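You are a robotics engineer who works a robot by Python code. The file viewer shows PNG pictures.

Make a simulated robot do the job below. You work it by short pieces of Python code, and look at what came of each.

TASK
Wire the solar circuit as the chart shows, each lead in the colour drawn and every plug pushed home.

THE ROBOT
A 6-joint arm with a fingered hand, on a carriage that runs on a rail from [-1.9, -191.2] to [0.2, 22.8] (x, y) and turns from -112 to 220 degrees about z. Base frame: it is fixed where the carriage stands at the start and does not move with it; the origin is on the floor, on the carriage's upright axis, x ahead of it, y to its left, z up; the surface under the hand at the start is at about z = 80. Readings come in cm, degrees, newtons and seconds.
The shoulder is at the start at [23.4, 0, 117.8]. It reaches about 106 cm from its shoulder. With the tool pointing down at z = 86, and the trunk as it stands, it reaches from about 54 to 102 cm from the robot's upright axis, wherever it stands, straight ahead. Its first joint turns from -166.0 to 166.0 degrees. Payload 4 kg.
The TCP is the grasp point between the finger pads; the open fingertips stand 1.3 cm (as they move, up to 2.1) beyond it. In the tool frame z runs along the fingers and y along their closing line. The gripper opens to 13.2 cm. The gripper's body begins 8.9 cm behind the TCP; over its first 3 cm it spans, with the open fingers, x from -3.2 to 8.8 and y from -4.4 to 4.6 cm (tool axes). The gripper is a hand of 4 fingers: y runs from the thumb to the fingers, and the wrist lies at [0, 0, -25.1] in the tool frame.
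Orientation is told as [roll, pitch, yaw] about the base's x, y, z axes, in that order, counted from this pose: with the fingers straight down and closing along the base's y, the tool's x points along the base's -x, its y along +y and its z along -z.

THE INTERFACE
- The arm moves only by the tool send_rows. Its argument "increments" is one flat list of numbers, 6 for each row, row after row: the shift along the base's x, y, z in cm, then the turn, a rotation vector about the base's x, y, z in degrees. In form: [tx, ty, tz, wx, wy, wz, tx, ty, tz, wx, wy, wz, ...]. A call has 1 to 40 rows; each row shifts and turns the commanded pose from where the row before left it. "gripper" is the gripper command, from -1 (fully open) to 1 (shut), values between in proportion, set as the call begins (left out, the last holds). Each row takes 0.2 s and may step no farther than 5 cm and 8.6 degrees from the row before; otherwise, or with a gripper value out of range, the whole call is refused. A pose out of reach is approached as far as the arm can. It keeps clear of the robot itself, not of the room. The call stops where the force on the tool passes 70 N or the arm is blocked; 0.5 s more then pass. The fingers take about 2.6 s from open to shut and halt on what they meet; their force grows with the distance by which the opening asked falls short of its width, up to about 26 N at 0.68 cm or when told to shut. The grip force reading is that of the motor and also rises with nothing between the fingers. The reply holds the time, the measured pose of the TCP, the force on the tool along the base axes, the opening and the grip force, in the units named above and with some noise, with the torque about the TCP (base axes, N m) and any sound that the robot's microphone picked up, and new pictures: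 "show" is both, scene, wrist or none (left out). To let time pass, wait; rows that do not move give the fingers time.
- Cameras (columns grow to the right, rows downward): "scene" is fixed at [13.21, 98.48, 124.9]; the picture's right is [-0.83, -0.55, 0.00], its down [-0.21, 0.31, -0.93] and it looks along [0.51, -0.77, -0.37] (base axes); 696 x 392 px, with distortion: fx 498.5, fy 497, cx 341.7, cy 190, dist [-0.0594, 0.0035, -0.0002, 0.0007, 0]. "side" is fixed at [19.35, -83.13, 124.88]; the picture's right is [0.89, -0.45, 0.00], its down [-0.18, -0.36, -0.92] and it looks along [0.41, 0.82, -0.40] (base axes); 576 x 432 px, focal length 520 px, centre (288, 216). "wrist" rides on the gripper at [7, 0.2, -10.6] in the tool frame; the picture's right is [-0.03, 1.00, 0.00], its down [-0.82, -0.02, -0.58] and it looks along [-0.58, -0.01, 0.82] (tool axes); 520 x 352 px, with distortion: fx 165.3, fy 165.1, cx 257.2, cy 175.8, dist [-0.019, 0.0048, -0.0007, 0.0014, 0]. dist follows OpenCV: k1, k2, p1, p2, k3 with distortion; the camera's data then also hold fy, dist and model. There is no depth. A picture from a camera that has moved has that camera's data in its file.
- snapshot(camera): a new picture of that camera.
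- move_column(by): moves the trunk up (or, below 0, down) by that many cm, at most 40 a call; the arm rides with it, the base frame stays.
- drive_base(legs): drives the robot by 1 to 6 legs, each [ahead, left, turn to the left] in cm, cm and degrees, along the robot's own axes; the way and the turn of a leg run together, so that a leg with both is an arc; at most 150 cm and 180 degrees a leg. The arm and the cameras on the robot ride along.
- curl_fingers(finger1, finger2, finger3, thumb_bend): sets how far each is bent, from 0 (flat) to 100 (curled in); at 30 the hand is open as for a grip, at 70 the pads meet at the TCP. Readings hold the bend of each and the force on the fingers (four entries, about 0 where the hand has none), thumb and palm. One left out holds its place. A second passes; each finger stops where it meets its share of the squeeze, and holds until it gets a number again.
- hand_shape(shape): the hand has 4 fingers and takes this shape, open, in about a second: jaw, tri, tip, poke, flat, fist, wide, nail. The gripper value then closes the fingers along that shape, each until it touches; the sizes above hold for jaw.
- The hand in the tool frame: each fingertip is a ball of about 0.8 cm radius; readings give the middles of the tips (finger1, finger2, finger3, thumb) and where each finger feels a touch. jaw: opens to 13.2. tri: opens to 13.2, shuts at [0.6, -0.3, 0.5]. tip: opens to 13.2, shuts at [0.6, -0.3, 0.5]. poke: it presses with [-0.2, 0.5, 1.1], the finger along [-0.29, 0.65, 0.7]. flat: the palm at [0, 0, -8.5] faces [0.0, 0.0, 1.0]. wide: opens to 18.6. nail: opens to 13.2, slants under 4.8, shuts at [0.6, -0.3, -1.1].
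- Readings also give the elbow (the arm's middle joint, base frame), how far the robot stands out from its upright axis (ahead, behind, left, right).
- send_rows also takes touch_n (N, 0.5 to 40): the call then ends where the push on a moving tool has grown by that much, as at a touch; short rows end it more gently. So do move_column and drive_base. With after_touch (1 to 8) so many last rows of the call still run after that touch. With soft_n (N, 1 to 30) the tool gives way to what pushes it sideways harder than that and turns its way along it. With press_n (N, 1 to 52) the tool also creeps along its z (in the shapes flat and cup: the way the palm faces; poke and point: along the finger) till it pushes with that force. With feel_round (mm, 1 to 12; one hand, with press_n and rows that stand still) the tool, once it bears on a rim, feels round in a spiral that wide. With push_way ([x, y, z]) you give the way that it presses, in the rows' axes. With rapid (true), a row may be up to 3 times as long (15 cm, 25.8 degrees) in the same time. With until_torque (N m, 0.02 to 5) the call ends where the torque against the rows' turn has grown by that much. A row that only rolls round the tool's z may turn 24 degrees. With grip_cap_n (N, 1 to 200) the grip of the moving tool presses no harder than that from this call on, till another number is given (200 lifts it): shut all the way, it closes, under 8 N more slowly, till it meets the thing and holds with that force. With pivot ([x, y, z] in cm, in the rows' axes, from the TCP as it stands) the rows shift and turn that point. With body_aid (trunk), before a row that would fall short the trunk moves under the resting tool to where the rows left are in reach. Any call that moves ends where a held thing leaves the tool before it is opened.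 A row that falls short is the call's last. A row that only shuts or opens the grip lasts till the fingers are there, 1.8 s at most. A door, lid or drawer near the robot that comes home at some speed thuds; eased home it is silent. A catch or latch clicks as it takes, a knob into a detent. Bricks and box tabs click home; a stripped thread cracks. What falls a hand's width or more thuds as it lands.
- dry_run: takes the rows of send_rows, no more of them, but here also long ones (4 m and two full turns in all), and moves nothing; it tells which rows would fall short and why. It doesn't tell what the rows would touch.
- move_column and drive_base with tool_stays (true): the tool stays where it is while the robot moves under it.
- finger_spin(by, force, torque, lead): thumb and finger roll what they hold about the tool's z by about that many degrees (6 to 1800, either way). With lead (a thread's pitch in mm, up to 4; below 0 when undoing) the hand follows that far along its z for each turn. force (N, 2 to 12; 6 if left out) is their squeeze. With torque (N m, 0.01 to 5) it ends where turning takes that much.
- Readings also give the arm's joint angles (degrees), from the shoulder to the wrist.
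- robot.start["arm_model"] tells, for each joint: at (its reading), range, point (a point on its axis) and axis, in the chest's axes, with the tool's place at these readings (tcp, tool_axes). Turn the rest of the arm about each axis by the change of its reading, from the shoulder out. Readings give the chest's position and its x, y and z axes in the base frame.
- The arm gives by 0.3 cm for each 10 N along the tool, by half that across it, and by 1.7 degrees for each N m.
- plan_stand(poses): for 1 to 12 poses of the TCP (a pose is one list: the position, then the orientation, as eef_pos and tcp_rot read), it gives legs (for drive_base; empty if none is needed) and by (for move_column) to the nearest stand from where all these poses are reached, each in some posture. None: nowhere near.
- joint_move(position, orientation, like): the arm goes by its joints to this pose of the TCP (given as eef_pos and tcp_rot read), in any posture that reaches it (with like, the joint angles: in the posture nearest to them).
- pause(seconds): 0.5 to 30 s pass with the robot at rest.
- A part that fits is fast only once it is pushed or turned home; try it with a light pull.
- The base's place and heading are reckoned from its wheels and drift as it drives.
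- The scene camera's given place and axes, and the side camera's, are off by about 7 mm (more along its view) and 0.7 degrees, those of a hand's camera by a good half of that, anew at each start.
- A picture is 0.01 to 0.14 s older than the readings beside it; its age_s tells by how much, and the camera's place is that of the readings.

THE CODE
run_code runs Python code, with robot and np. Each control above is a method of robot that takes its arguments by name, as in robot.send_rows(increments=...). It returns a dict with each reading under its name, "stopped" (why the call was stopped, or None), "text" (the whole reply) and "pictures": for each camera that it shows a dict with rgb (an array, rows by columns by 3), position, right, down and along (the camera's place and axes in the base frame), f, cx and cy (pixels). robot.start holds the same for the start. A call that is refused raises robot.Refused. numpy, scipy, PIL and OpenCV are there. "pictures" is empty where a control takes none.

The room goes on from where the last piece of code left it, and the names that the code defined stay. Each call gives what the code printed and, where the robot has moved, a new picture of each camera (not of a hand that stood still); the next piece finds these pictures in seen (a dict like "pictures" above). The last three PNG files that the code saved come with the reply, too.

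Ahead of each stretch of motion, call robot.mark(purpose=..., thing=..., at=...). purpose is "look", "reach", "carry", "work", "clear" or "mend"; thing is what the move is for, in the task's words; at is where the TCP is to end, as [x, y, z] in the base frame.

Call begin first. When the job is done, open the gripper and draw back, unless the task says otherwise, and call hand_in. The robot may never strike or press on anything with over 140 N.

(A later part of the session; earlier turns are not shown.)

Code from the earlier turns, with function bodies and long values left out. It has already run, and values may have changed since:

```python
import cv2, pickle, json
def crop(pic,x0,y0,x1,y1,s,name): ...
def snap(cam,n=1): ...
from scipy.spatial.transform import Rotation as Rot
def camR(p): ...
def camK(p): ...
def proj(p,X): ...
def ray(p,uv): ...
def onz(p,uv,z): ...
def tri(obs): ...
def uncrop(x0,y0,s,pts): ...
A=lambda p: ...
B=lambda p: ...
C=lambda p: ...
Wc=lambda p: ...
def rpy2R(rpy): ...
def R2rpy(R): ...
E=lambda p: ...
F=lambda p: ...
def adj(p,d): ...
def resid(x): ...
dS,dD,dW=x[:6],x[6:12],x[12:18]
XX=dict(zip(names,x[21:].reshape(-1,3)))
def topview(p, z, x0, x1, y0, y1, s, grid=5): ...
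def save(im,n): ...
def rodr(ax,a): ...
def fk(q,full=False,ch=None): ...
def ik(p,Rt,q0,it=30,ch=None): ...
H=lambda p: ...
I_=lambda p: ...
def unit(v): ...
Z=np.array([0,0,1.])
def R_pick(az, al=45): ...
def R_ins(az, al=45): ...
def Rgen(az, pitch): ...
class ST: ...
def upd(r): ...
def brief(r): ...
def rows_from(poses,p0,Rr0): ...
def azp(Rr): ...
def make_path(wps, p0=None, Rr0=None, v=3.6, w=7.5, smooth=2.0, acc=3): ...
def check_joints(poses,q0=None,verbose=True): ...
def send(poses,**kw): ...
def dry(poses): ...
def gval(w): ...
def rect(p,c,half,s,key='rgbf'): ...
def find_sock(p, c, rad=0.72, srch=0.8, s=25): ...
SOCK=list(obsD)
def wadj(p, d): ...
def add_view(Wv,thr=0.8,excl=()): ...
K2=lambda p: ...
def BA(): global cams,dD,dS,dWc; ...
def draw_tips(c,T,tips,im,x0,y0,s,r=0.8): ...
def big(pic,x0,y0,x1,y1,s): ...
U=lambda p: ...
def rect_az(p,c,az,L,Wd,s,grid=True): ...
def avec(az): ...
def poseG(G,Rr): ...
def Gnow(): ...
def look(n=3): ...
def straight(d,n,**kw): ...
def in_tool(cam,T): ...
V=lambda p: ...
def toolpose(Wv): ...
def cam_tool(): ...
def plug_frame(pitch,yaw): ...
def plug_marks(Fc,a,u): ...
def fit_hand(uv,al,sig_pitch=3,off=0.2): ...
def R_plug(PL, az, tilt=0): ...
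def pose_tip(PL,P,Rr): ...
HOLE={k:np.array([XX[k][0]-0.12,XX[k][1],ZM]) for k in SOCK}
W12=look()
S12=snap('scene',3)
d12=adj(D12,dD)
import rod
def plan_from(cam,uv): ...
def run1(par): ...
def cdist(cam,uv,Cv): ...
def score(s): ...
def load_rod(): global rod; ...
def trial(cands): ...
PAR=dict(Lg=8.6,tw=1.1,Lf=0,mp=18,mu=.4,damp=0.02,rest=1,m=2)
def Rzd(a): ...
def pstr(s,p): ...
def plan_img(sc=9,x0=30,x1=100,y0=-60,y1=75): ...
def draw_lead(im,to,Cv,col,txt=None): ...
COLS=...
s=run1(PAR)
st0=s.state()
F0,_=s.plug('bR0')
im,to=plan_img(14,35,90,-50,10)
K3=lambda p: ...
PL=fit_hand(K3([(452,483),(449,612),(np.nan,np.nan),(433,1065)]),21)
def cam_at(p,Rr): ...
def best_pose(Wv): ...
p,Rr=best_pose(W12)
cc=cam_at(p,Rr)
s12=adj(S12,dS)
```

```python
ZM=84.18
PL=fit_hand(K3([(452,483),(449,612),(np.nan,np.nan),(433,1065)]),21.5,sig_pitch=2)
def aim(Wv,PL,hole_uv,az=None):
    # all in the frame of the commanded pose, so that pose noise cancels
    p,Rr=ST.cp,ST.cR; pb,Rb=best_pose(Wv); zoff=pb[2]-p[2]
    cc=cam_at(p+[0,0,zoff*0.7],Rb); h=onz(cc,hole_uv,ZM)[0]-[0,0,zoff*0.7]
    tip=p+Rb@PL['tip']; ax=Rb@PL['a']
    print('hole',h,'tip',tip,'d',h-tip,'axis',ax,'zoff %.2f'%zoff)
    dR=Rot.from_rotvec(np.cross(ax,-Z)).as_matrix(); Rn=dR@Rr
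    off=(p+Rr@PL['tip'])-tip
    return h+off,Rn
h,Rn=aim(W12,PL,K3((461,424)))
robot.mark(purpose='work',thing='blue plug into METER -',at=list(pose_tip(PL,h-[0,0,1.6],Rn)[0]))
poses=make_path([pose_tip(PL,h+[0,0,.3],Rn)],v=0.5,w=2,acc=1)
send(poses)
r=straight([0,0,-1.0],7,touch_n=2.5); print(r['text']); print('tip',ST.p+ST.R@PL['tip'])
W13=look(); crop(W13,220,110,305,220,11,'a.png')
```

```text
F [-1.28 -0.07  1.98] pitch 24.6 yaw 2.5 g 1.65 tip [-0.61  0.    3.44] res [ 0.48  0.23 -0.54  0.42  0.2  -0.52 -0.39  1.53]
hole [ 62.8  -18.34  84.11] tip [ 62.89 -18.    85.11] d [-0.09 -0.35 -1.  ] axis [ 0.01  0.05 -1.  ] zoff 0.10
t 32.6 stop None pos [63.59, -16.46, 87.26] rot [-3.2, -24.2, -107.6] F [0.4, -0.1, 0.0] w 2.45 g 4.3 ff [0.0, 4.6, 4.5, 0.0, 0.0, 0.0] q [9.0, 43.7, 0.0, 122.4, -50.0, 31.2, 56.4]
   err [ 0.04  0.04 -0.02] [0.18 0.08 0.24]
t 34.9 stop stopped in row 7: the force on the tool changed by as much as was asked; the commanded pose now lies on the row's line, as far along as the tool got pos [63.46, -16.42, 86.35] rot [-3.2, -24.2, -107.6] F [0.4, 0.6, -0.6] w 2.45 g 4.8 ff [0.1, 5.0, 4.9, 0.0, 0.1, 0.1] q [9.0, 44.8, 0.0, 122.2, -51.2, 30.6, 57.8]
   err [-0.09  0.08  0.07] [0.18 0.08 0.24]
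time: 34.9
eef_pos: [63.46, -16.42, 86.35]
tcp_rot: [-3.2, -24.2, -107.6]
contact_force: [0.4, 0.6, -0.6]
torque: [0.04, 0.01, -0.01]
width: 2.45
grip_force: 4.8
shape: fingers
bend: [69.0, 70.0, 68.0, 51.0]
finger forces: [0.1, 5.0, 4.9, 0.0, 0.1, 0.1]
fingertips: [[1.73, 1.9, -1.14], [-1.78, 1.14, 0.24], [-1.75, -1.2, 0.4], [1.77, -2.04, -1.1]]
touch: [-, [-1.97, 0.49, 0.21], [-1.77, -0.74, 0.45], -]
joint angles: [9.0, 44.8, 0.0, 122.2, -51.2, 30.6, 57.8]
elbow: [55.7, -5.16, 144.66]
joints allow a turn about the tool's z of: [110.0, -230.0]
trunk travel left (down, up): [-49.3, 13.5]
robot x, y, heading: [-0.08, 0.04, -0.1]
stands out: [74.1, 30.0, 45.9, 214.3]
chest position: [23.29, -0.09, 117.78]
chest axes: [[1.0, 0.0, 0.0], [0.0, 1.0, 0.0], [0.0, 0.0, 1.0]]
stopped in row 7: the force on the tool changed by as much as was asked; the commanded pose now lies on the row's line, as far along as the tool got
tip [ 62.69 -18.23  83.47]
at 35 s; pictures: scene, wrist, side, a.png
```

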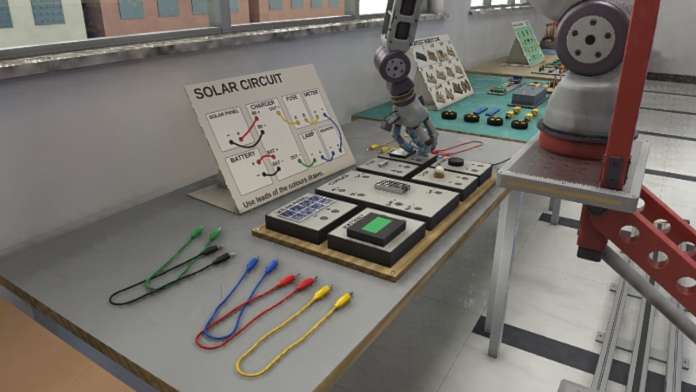

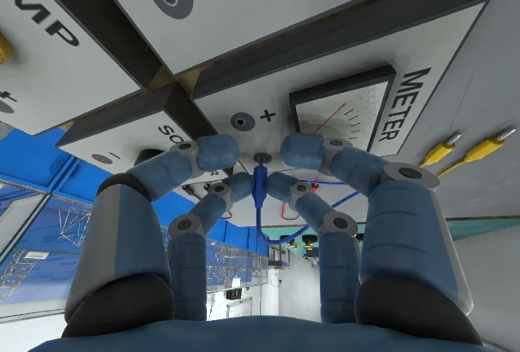

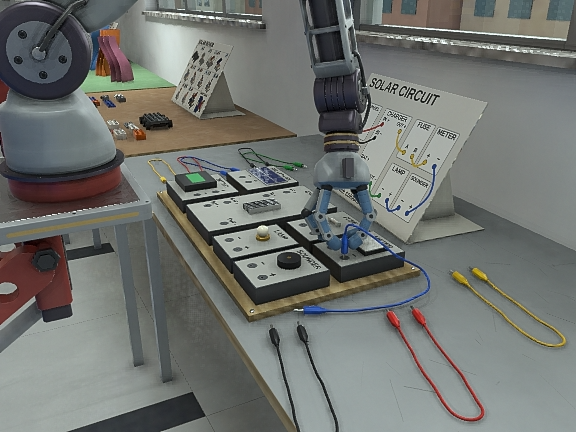

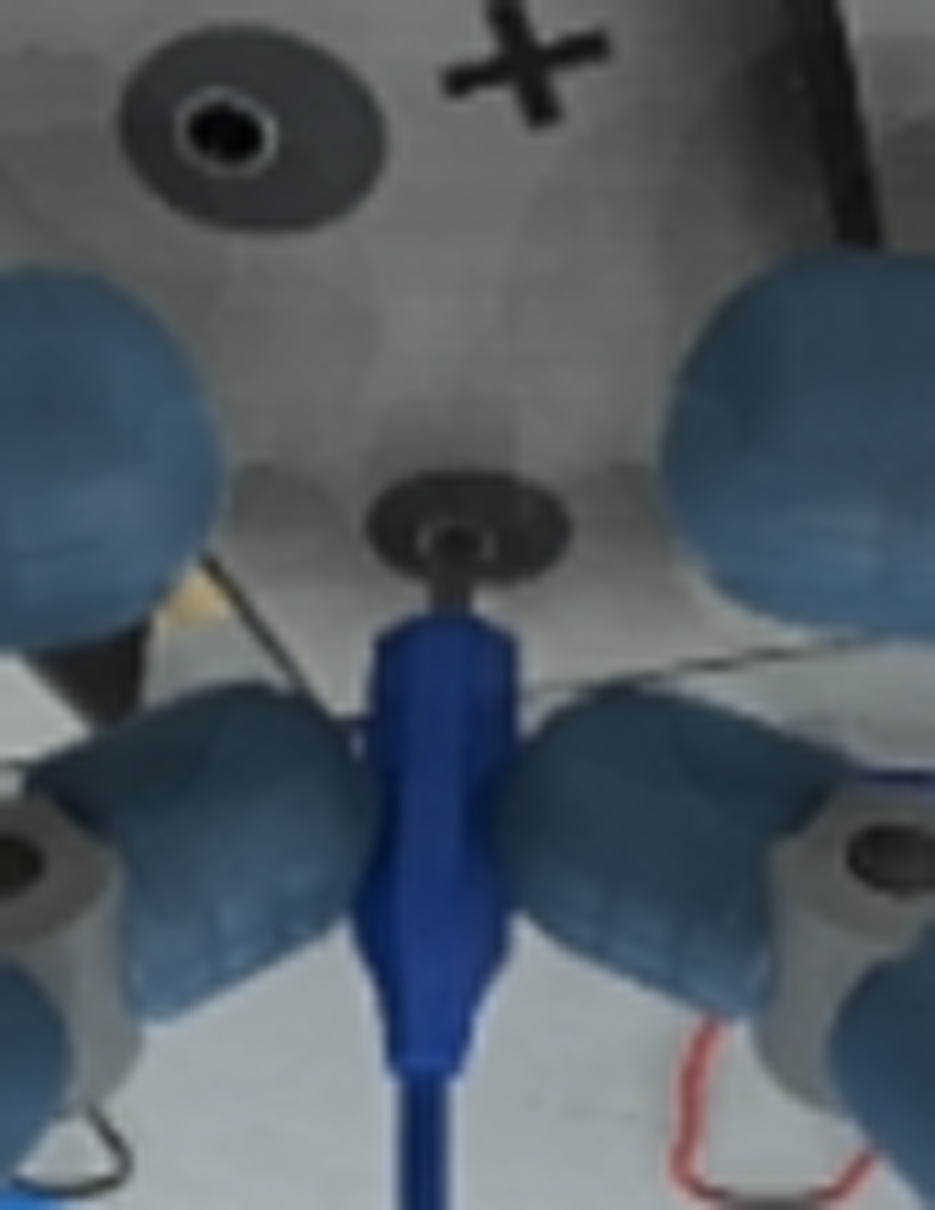

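```python
def push(d,n=2,hold=2,**kw):
    d=np.array(d,float) if np.ndim(d) else np.array([0,0,-d])
    ps=[(ST.cp+d*(i+1)/n,ST.cR) for i in range(n)]; ps+=[ps[-1]]*hold
    r=send(ps,**kw); print('   mean',r.get('mean force'),'tip',ST.p+ST.R@PL['tip'],r.get('touch'),r['fingertips'][1:3],[k for k in r if 'sound' in k or 'heard' in k],[l for l in r['text'].split('\n') if 'click' in l or 'sound' in l]); return r
ims=[]
for d in (0.4,0.4):
    r=push(d); Wv=look(2); ims.append(big(Wv,240,140,285,220,12))
    if r['stopped'] or r['mean force'][2]>9: break
save(np.hstack([big(W13,240,140,285,220,12)]+ims),'a.png')
```

```text
t 35.8 stop None pos [63.49, -16.51, 86.16] rot [-3.2, -24.3, -107.6] F [1.0, -1.0, 3.3] w 2.45 g 5.2 ff [0.0, 5.4, 5.3, 0.0, 0.0, 0.0] q [8.9, 45.2, 0.0, 122.0, -51.6, 30.5, 58.3]
   err [ 0.03 -0.09  0.21] [-0.1   0.03 -0.  ]
   mean [0.58, 0.44, 1.94] tip [ 62.71 -18.33  83.28] [None, [-1.9, 0.42, 0.32], [-1.75, -0.64, 0.45], None] [[-1.81, 0.99, 0.31], [-1.75, -1.2, 0.4]] [] []
t 36.7 stop None pos [63.46, -16.44, 85.92] rot [-3.2, -24.4, -107.6] F [0.4, -0.4, 5.2] w 2.45 g 6.0 ff [0.0, 6.0, 6.0, 0.1, 0.1, 0.0] q [8.8, 45.7, 0.0, 121.9, -52.1, 30.4, 58.9]
   err [ 0.   -0.02  0.37] [-0.19  0.06 -0.  ]
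   mean [0.4, 0.01, 5.08] tip [ 62.68 -18.26  83.05] [None, [-1.9, 0.39, 0.32], [-1.89, -0.68, 0.38], None] [[-1.73, 1.01, 0.14], [-1.75, -1.2, 0.4]] [] []
at 37 s; pictures: scene, wrist, side, a.png
```

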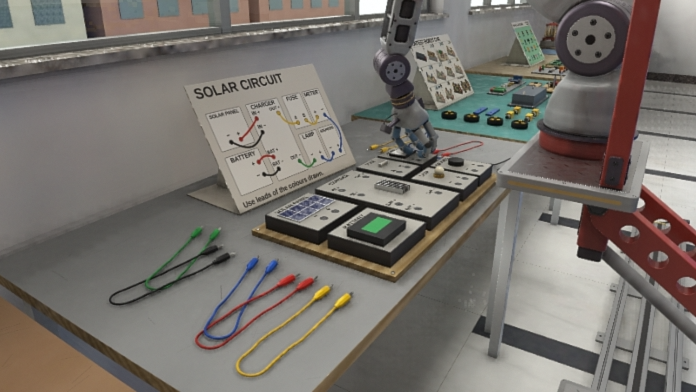

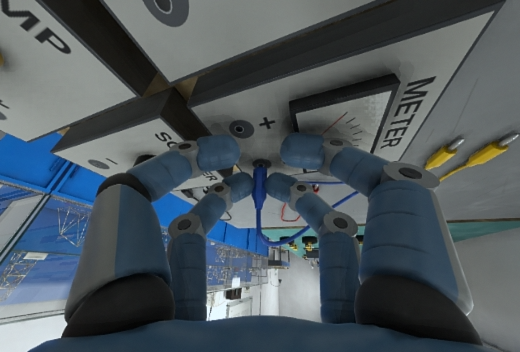

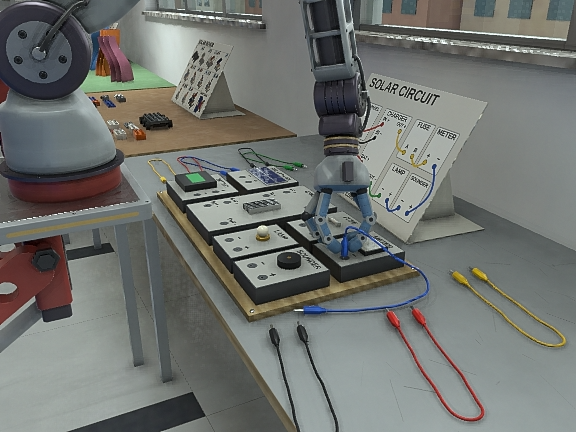

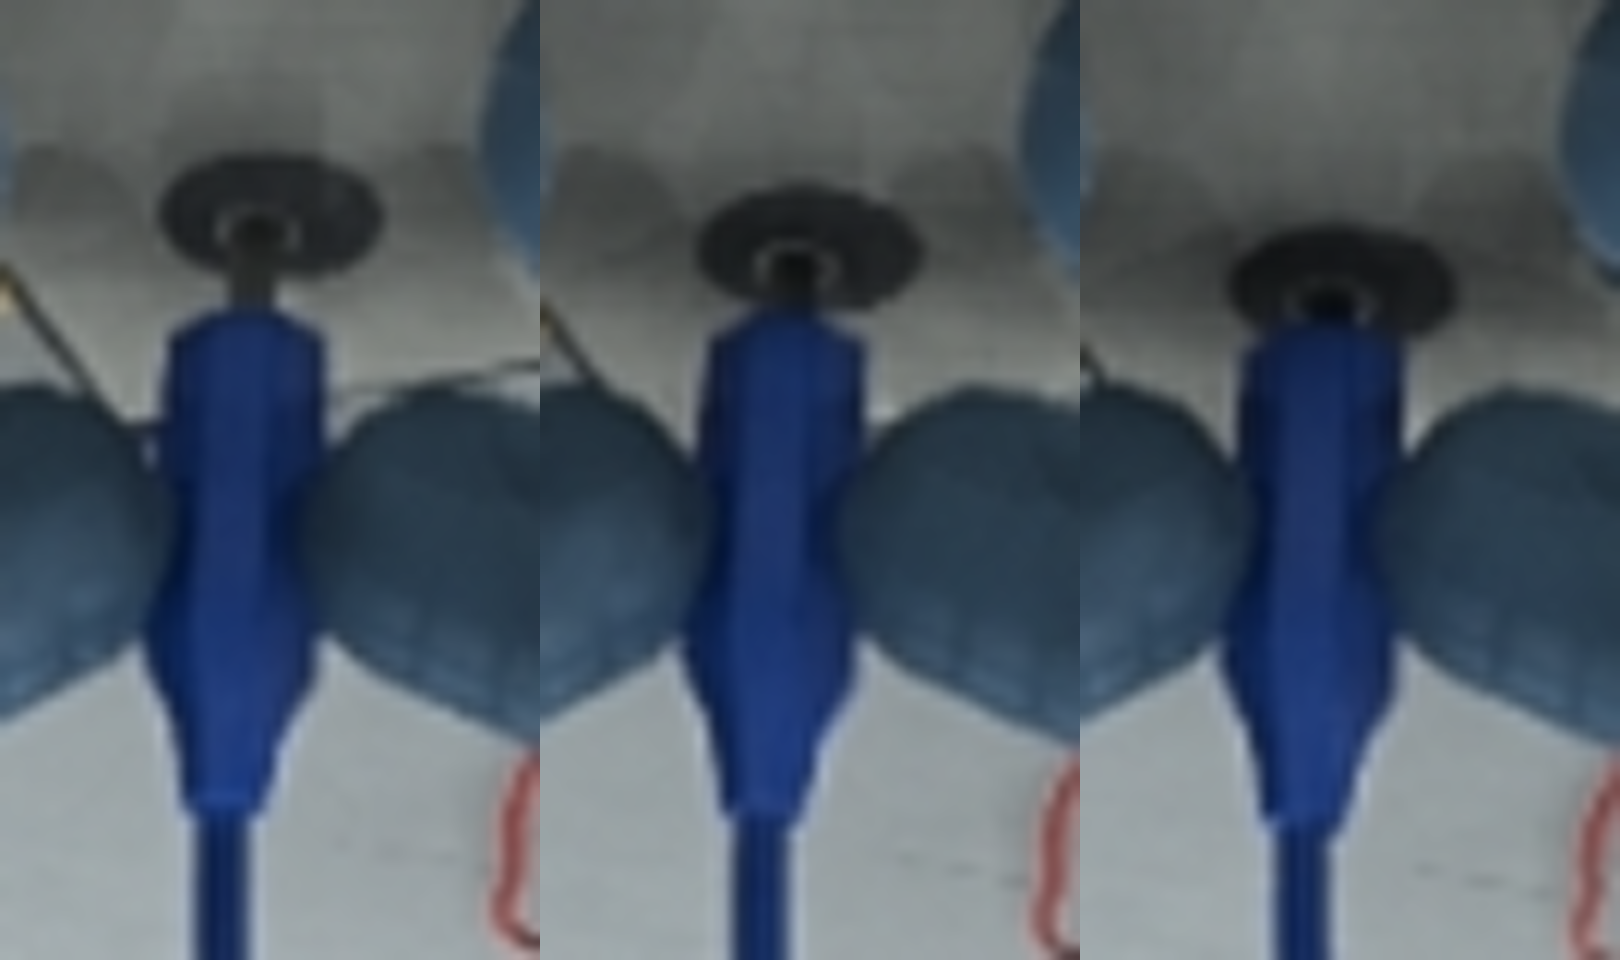

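```python
ims=[]
for d in (0.4,0.4):
    r=push(d); Wv=look(2); ims.append(big(Wv,240,140,285,220,10))
    if r['stopped'] or r['mean force'][2]>12: break
print(r['text'])
save(np.hstack(ims),'a.png'); Dv=snap('side',3); crop(Dv,320,215,375,275,14,'b.png')
```

```text
t 37.8 stop None pos [63.43, -16.41, 85.63] rot [-2.8, -24.6, -107.8] F [0.6, -1.4, 11.3] w 2.32 g 8.9 ff [5.0, 6.4, 6.1, 0.1, 0.1, 0.0] q [8.7, 46.0, 0.0, 121.9, -53.0, 30.1, 60.2]
   err [-0.03  0.01  0.48] [-0.49 -0.23 -0.03]
   mean [0.03, -1.62, 10.74] tip [ 62.67 -18.25  82.76] [[2.34, 2.04, -0.5], [-1.91, 0.38, 0.27], [-1.76, -0.66, 0.45], None] [[-1.73, 1.01, 0.14], [-1.75, -1.2, 0.4]] [] []
t 38.7 stop None pos [63.66, -16.47, 85.45] rot [-2.5, -24.3, -108.1] F [0.7, -4.0, 18.4] w 2.31 g 12.5 ff [11.9, 6.2, 6.3, 0.1, 0.1, 0.0] q [8.9, 46.1, 0.0, 122.0, -53.6, 29.7, 60.8]
   err [ 0.2  -0.05  0.7 ] [-0.29 -0.58 -0.21]
   mean [1.17, -3.14, 18.67] tip [ 62.91 -18.3   82.57] [[2.29, 2.13, -0.59], [-1.84, 0.49, 0.13], [-1.78, -0.69, 0.46], None] [[-1.73, 1.01, 0.14], [-1.77, -1.33, 0.36]] [] []
time: 38.7
eef_pos: [63.66, -16.47, 85.45]
tcp_rot: [-2.5, -24.3, -108.1]
contact_force: [0.7, -4.0, 18.4]
mean force: [1.17, -3.14, 18.67]
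torque: [0.07, -0.3, -0.12]
width: 2.31
grip_force: 12.5
shape: fingers
bend: [70.0, 70.0, 68.0, 52.0]
finger forces: [11.9, 6.2, 6.3, 0.1, 0.1, 0.0]
fingertips: [[1.83, 1.81, -1.29], [-1.73, 1.01, 0.14], [-1.77, -1.33, 0.36], [1.77, -2.04, -1.1]]
touch: [[2.29, 2.13, -0.59], [-1.84, 0.49, 0.13], [-1.78, -0.69, 0.46], -]
joint angles: [8.9, 46.1, 0.0, 122.0, -53.6, 29.7, 60.8]
elbow: [56.24, -5.16, 144.23]
joints allow a turn about the tool's z of: [110.0, -230.0]
trunk travel left (down, up): [-49.3, 13.5]
robot x, y, heading: [-0.08, 0.04, -0.1]
stands out: [74.0, 30.0, 45.9, 214.3]
chest position: [23.25, -0.1, 117.8]
chest axes: [[1.0, -0.0002, 0.0004], [0.0002, 1.0, 0.0], [-0.0004, 0.0, 1.0]]
at 39 s; pictures: scene, wrist, side, a.png, b.png
```

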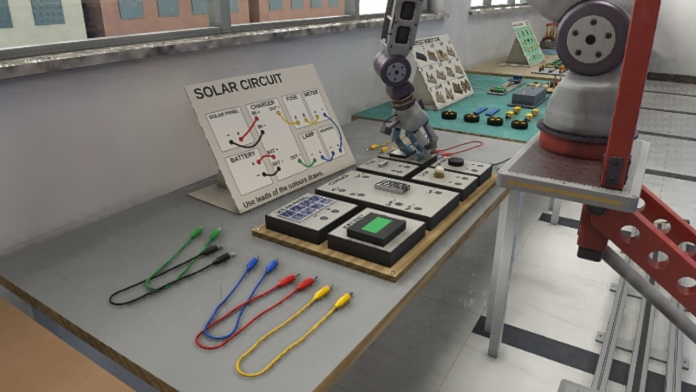

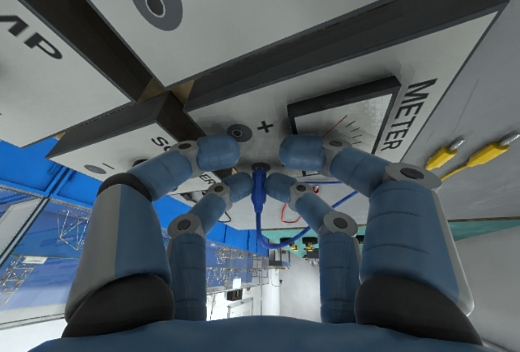

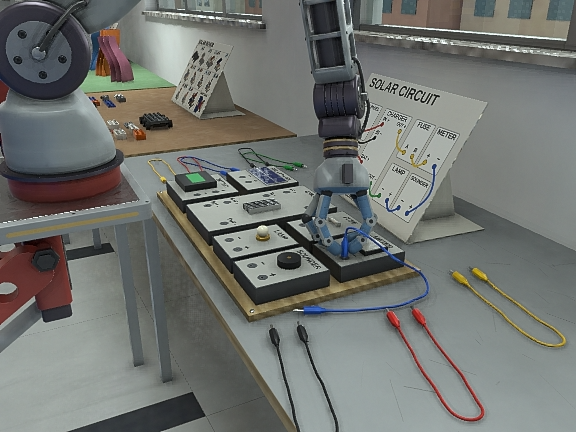

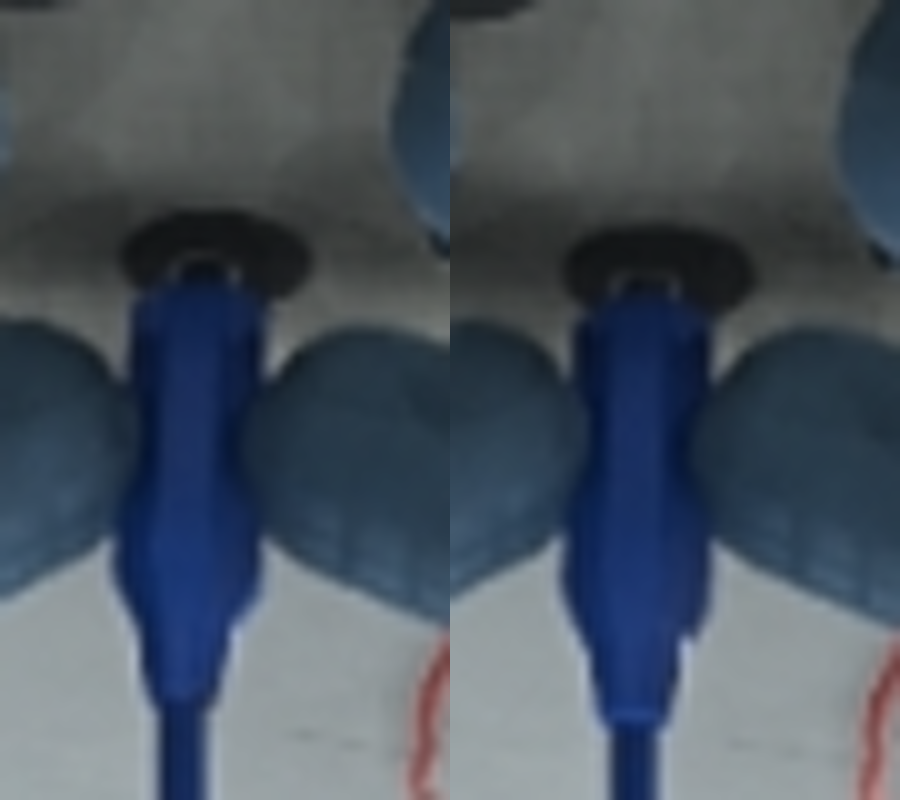

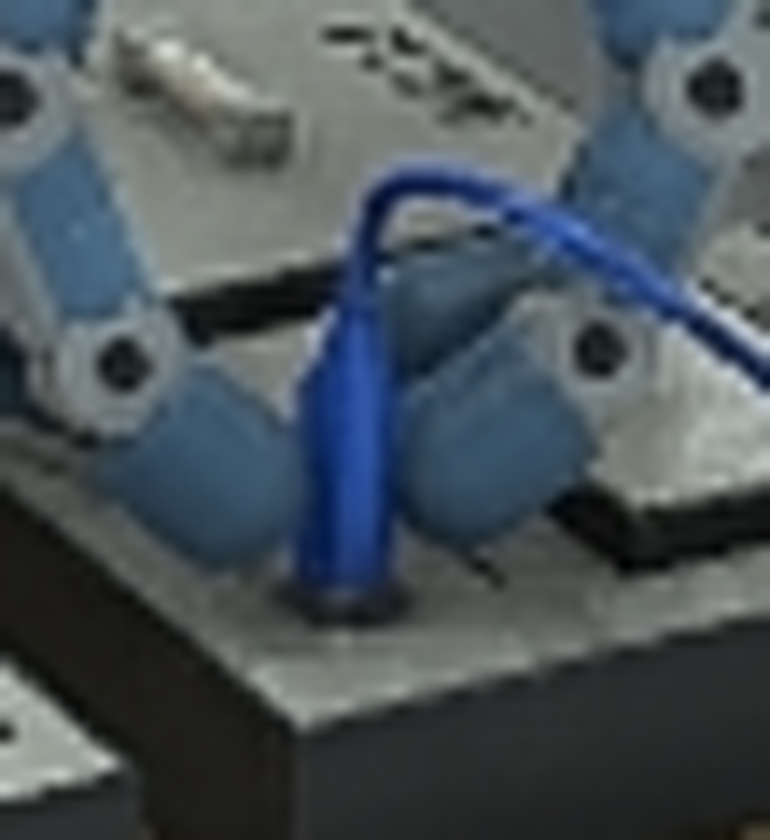

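```python
hxy=(ST.cp+ST.cR@PL['tip']).copy(); print(hxy)
def curl(b):
    r=upd(robot.curl_fingers(finger2=b,finger3=b)); print('curl',b,'bend',r['bend'],'ff',r['finger forces'],'F',r.get('mean force'),r['fingertips'],r.get('touch'),r['stopped']); return r
Gp=np.array([-1.8,0,0.45])
def poseP(G,Rr): return (np.array(G,float)-Rr@Gp,Rr)
robot.mark(purpose='work',thing='press blue plug home in METER -',at=list(poseP([hxy[0],hxy[1],86.8],ST.cR)[0]))
curl(65)
send(make_path([poseP([hxy[0],hxy[1],87.75],ST.cR)],v=1.5,acc=2))
Wa=look(2)
curl(71)
Wb=look(2); Dv=snap('side',3)
save(np.hstack([big(Wa,225,120,300,220,9),big(Wb,225,120,300,220,9)]),'a.png'); crop(Dv,320,210,375,275,14,'b.png')
```

```text
[ 62.69 -18.23  81.87]
curl 65 bend [71.0, 65.0, 65.0, 52.0] ff [8.7, 0.1, 0.0, 0.0, 0.0, 0.0] F [1.25, -2.58, 11.52] [[1.76, 1.78, -1.49], [-1.84, 1.8, 0.24], [-1.8, -1.63, 0.42], [1.77, -2.04, -1.1]] [[2.18, 2.15, -0.87], None, None, None] None
t 40.8 stop None pos [63.21, -16.45, 87.53] rot [-3.0, -24.4, -107.6] F [0.3, 0.3, 0.4] w 2.3 g 0.0 ff [0.0, 0.0, 0.0, 0.0, 0.0, 0.0] q [9.0, 43.2, 0.0, 123.0, -50.6, 31.1, 57.0]
   err [-0.05  0.05  0.11] [-0.25 -0.11  0.08]
curl 71 bend [70.0, 69.0, 69.0, 96.0] ff [0.0, 9.3, 6.9, 0.1, 0.1, 0.0] F [1.02, -0.42, 0.8] [[1.79, 1.7, -1.34], [-1.83, 0.88, 0.57], [-1.83, -0.96, 0.49], [1.77, -2.04, -1.1]] [None, [-1.8, 0.41, 0.8], [-1.77, -0.33, 0.6], None] None
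at 42 s; pictures: scene, wrist, side, a.png, b.png
```

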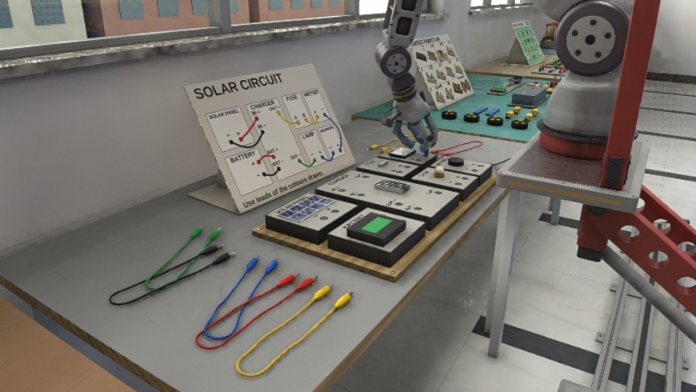

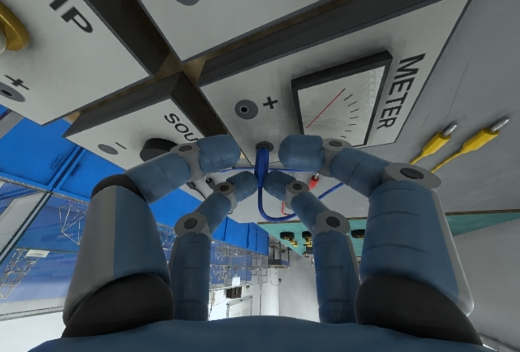

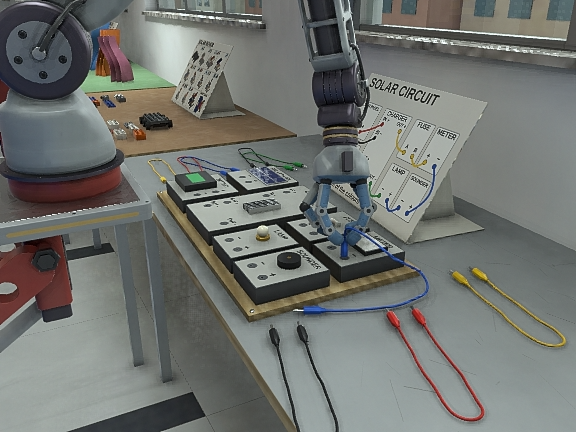

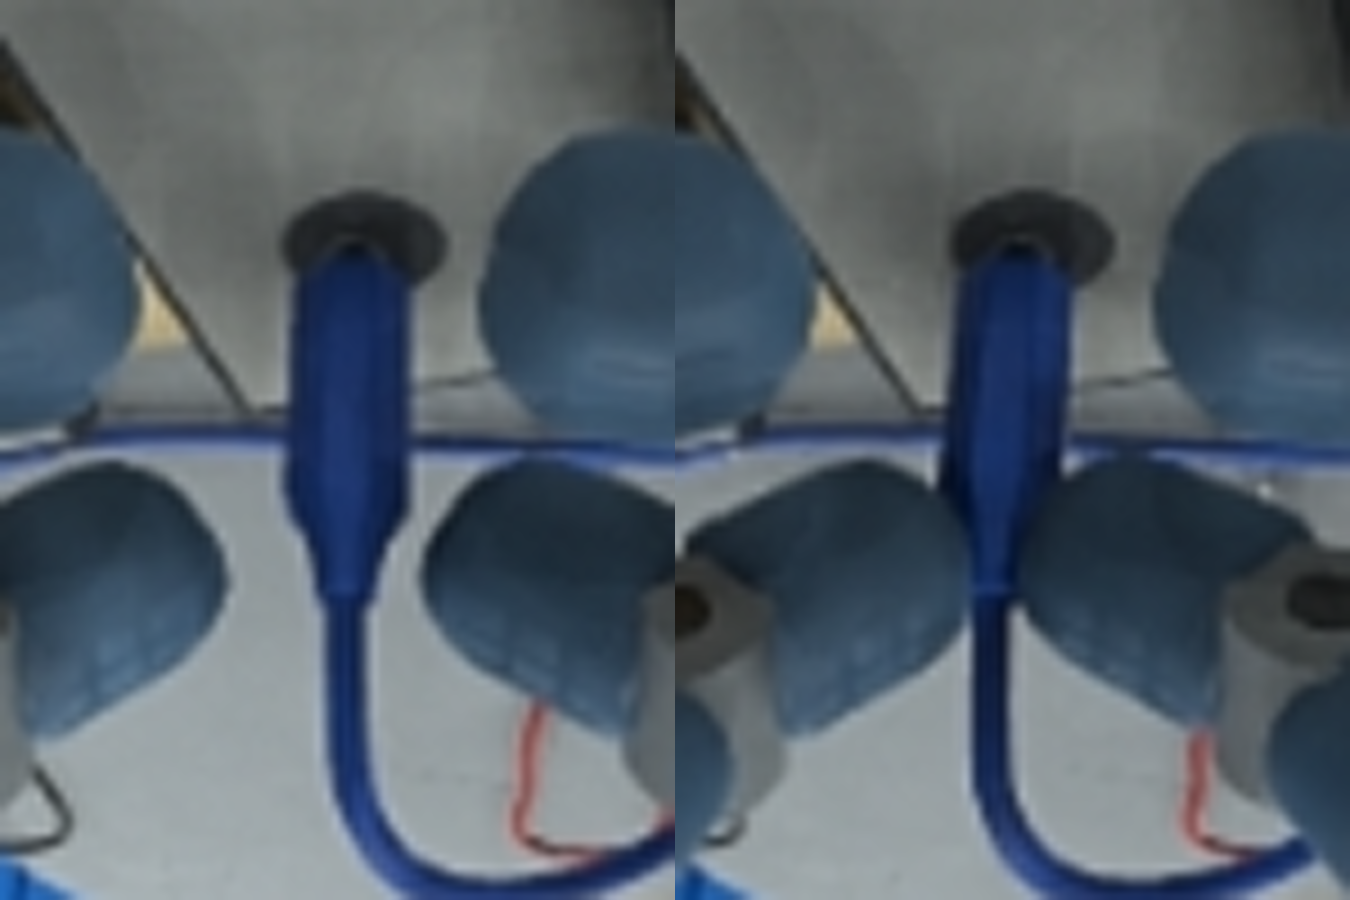

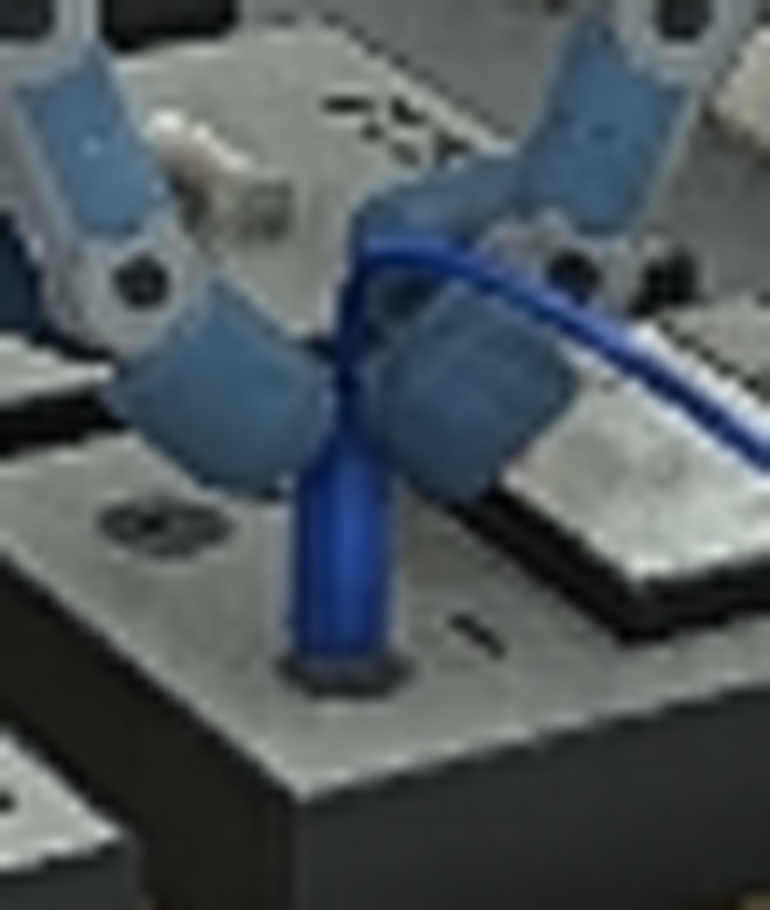

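```python
ims=[big(Wb,240,125,285,210,9)]
for d in (0.6,0.35,0.35):
    r=push(d); Wv=look(2); ims.append(big(Wv,240,125,285,210,9))
    if r['stopped'] or r['mean force'][2]>15: break
print(r['text'])
save(np.hstack(ims),'a.png'); Dv=snap('side',3); crop(Dv,320,210,375,275,14,'b.png')
```

```text
t 43.3 stop None pos [63.25, -16.46, 87.19] rot [-3.0, -24.7, -107.7] F [0.8, -0.6, 6.6] w 2.3 g 9.4 ff [0.0, 9.7, 8.5, 0.0, 0.0, 0.1] q [8.9, 43.8, 0.0, 122.8, -51.4, 31.1, 58.0]
   err [-0.01  0.04  0.37] [-0.53 -0.02 -0.02]
   mean [1.46, -0.25, 7.87] tip [ 62.48 -18.3   84.33] [None, [-1.87, 0.46, 0.75], [-1.8, -0.41, 0.57], None] [[-1.75, 0.93, 0.51], [-1.83, -0.96, 0.49]] [] []
t 44.2 stop None pos [63.39, -16.44, 86.73] rot [-3.0, -24.8, -107.7] F [0.0, -0.4, 10.4] w 2.27 g 9.9 ff [0.1, 10.8, 10.2, 0.0, 0.0, 0.1] q [8.9, 44.3, 0.0, 122.6, -51.8, 31.0, 58.5]
   err [0.13 0.06 0.26] [-0.63  0.01 -0.02]
   mean [0.67, -0.92, 10.92] tip [ 62.62 -18.29  83.87] [None, [-1.74, 0.46, 0.73], [-1.78, -0.36, 0.57], None] [[-1.75, 0.93, 0.51], [-1.83, -0.96, 0.49]] ['heard'] []
t 45.5 stop None pos [63.4, -16.45, 86.68] rot [-2.9, -24.9, -107.6] F [1.2, 0.3, 15.4] w 2.31 g 11.4 ff [0.1, 12.5, 10.6, 0.0, 0.1, 0.1] q [8.7, 44.6, 0.0, 122.5, -52.4, 31.0, 59.1]
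   err [0.14 0.05 0.56] [-0.75 -0.05  0.12]
   mean [1.65, -0.07, 15.1] tip [ 62.63 -18.3   83.82] [None, [-1.75, 0.58, 0.74], [-1.77, -0.5, 0.65], None] [[-1.77, 1.09, 0.55], [-1.8, -1.06, 0.48]] [] []
time: 45.5
eef_pos: [63.4, -16.45, 86.68]
tcp_rot: [-2.9, -24.9, -107.6]
contact_force: [1.2, 0.3, 15.4]
mean force: [1.65, -0.07, 15.1]
torque: [-0.25, 0.06, 0.06]
width: 2.31
grip_force: 11.4
shape: fingers
bend: [70.0, 68.0, 69.0, 50.0]
finger forces: [0.1, 12.5, 10.6, 0.0, 0.1, 0.1]
fingertips: [[1.79, 1.7, -1.34], [-1.77, 1.09, 0.55], [-1.8, -1.06, 0.48], [1.77, -2.04, -1.1]]
touch: [-, [-1.75, 0.58, 0.74], [-1.77, -0.5, 0.65], -]
joint angles: [8.7, 44.6, 0.0, 122.5, -52.4, 31.0, 59.1]
elbow: [55.82, -5.09, 145.21]
joints allow a turn about the tool's z of: [110.0, -230.0]
trunk travel left (down, up): [-49.3, 13.5]
robot x, y, heading: [-0.08, 0.04, -0.1]
stands out: [74.0, 30.0, 45.9, 214.3]
chest position: [23.26, -0.08, 117.79]
chest axes: [[1.0, 0.0, 0.0003], [0.0, 1.0, -0.0001], [-0.0003, 0.0001, 1.0]]
at 46 s; pictures: scene, wrist, side, a.png, b.png
```

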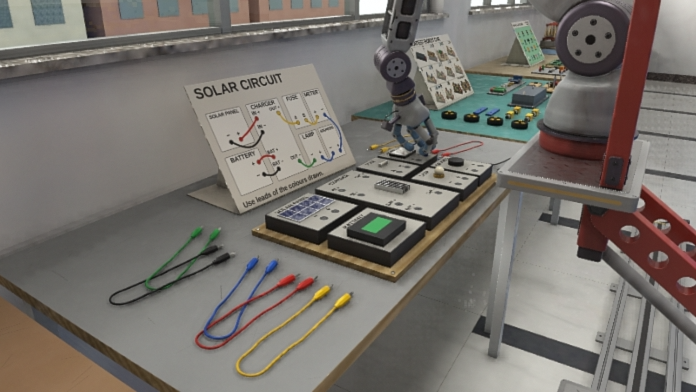

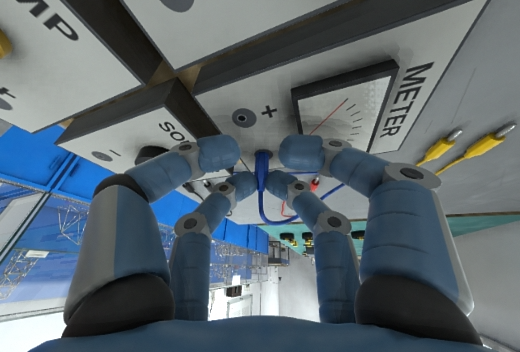

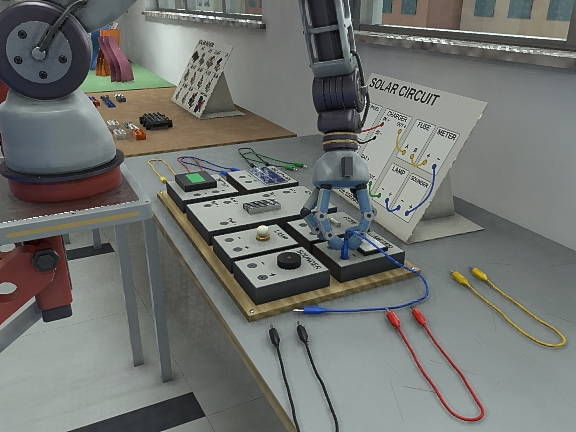

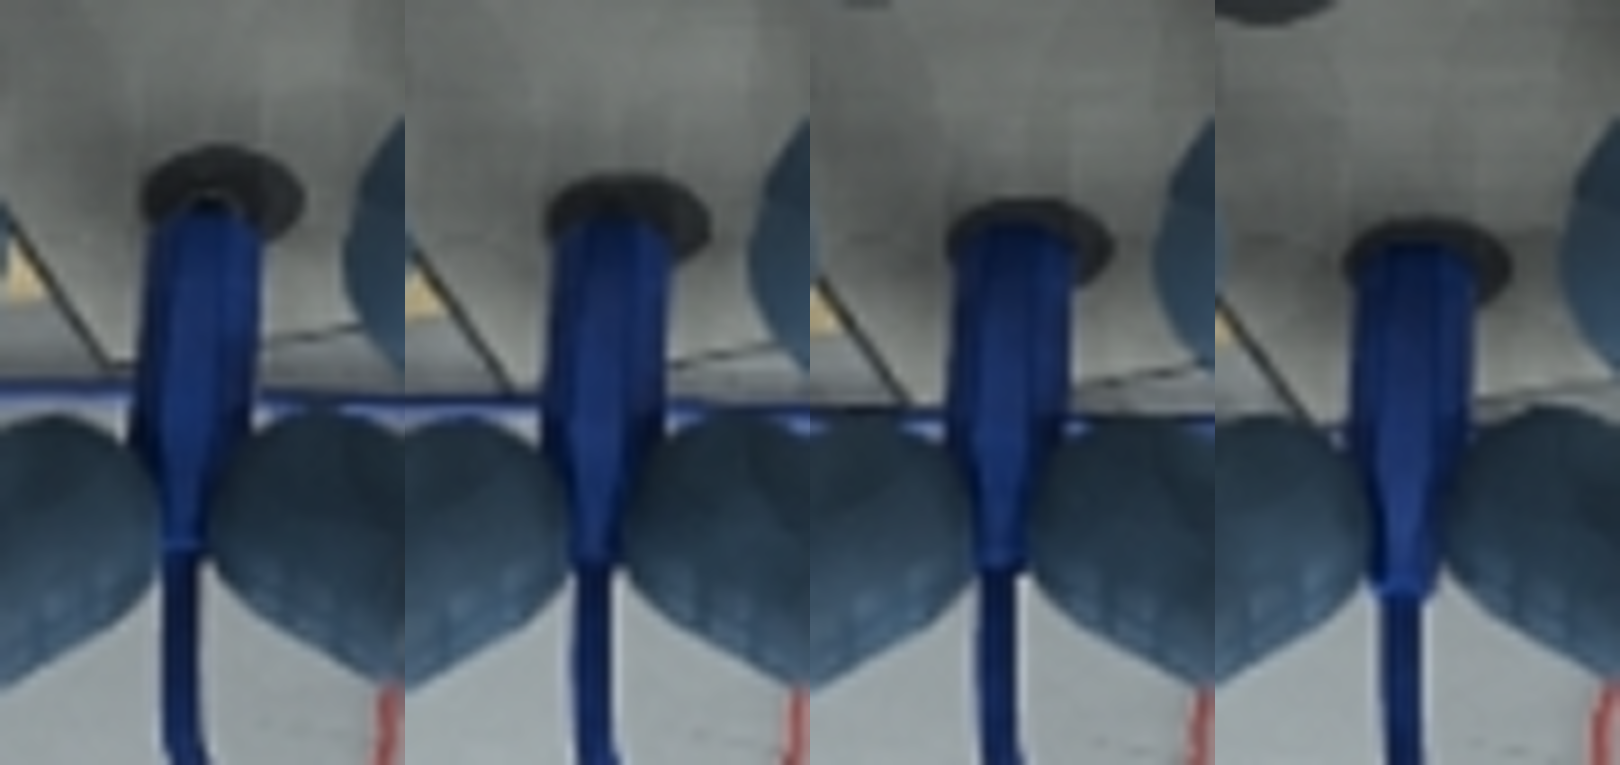

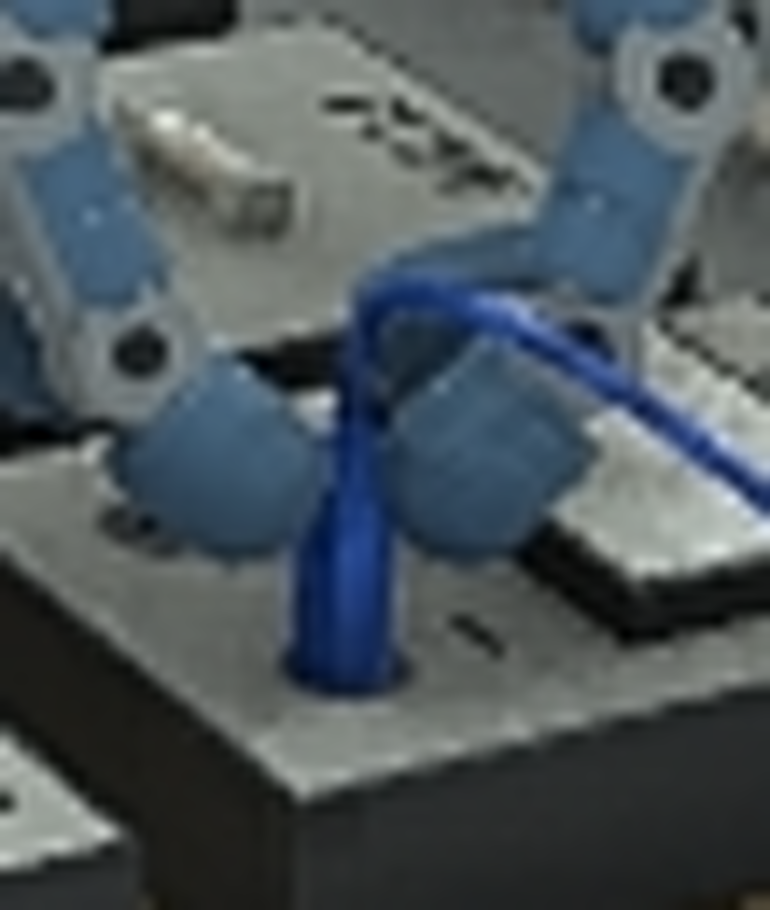

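```python
LOG=[]
_upd=upd
def upd(r):
    LOG.append({k:v for k,v in r.items() if k!='pictures'})
    if 'heard' in r: print('   HEARD',r['heard'])
    return _upd(r)
Wh=Wv
r=push(-0.85); Wp=look(2)
robot.mark(purpose='clear',thing='blue plug in METER -',at=list(ST.cp))
curl(64); Wo=look(2)
save(np.hstack([big(w,240,125,285,210,9) for w in (Wh,Wp,Wo)]),'a.png')
D14=snap('side',3); save(topview(adj(D14,dD),80.55,42,82,-42,-12,28,grid=5),'b.png')
```

```text
t 46.8 stop None pos [63.26, -16.63, 86.99] rot [-2.9, -24.3, -107.7] F [1.3, -0.7, -0.9] w 2.3 g 4.9 ff [0.0, 6.1, 4.1, 0.0, 0.1, 0.0] q [9.1, 43.9, 0.0, 122.8, -51.3, 30.8, 57.6]
   err [-0.   -0.13  0.02] [-0.18 -0.23  0.02]
   mean [2.03, 0.62, 0.18] tip [ 62.5  -18.45  84.11] [None, [-1.82, 0.39, 0.82], [-1.75, -0.42, 0.61], None] [[-1.8, 0.97, 0.57], [-1.8, -1.06, 0.48]] [] []
curl 64 bend [70.0, 64.0, 64.0, 52.0] ff [0.0, 0.0, 0.0, 0.0, 0.0, 0.0] F [0.53, -0.21, 0.25] [[1.79, 1.7, -1.34], [-1.8, 1.84, 0.48], [-1.78, -1.83, 0.43], [1.77, -2.04, -1.1]] None None
at 48 s; pictures: scene, wrist, side, a.png, b.png
```

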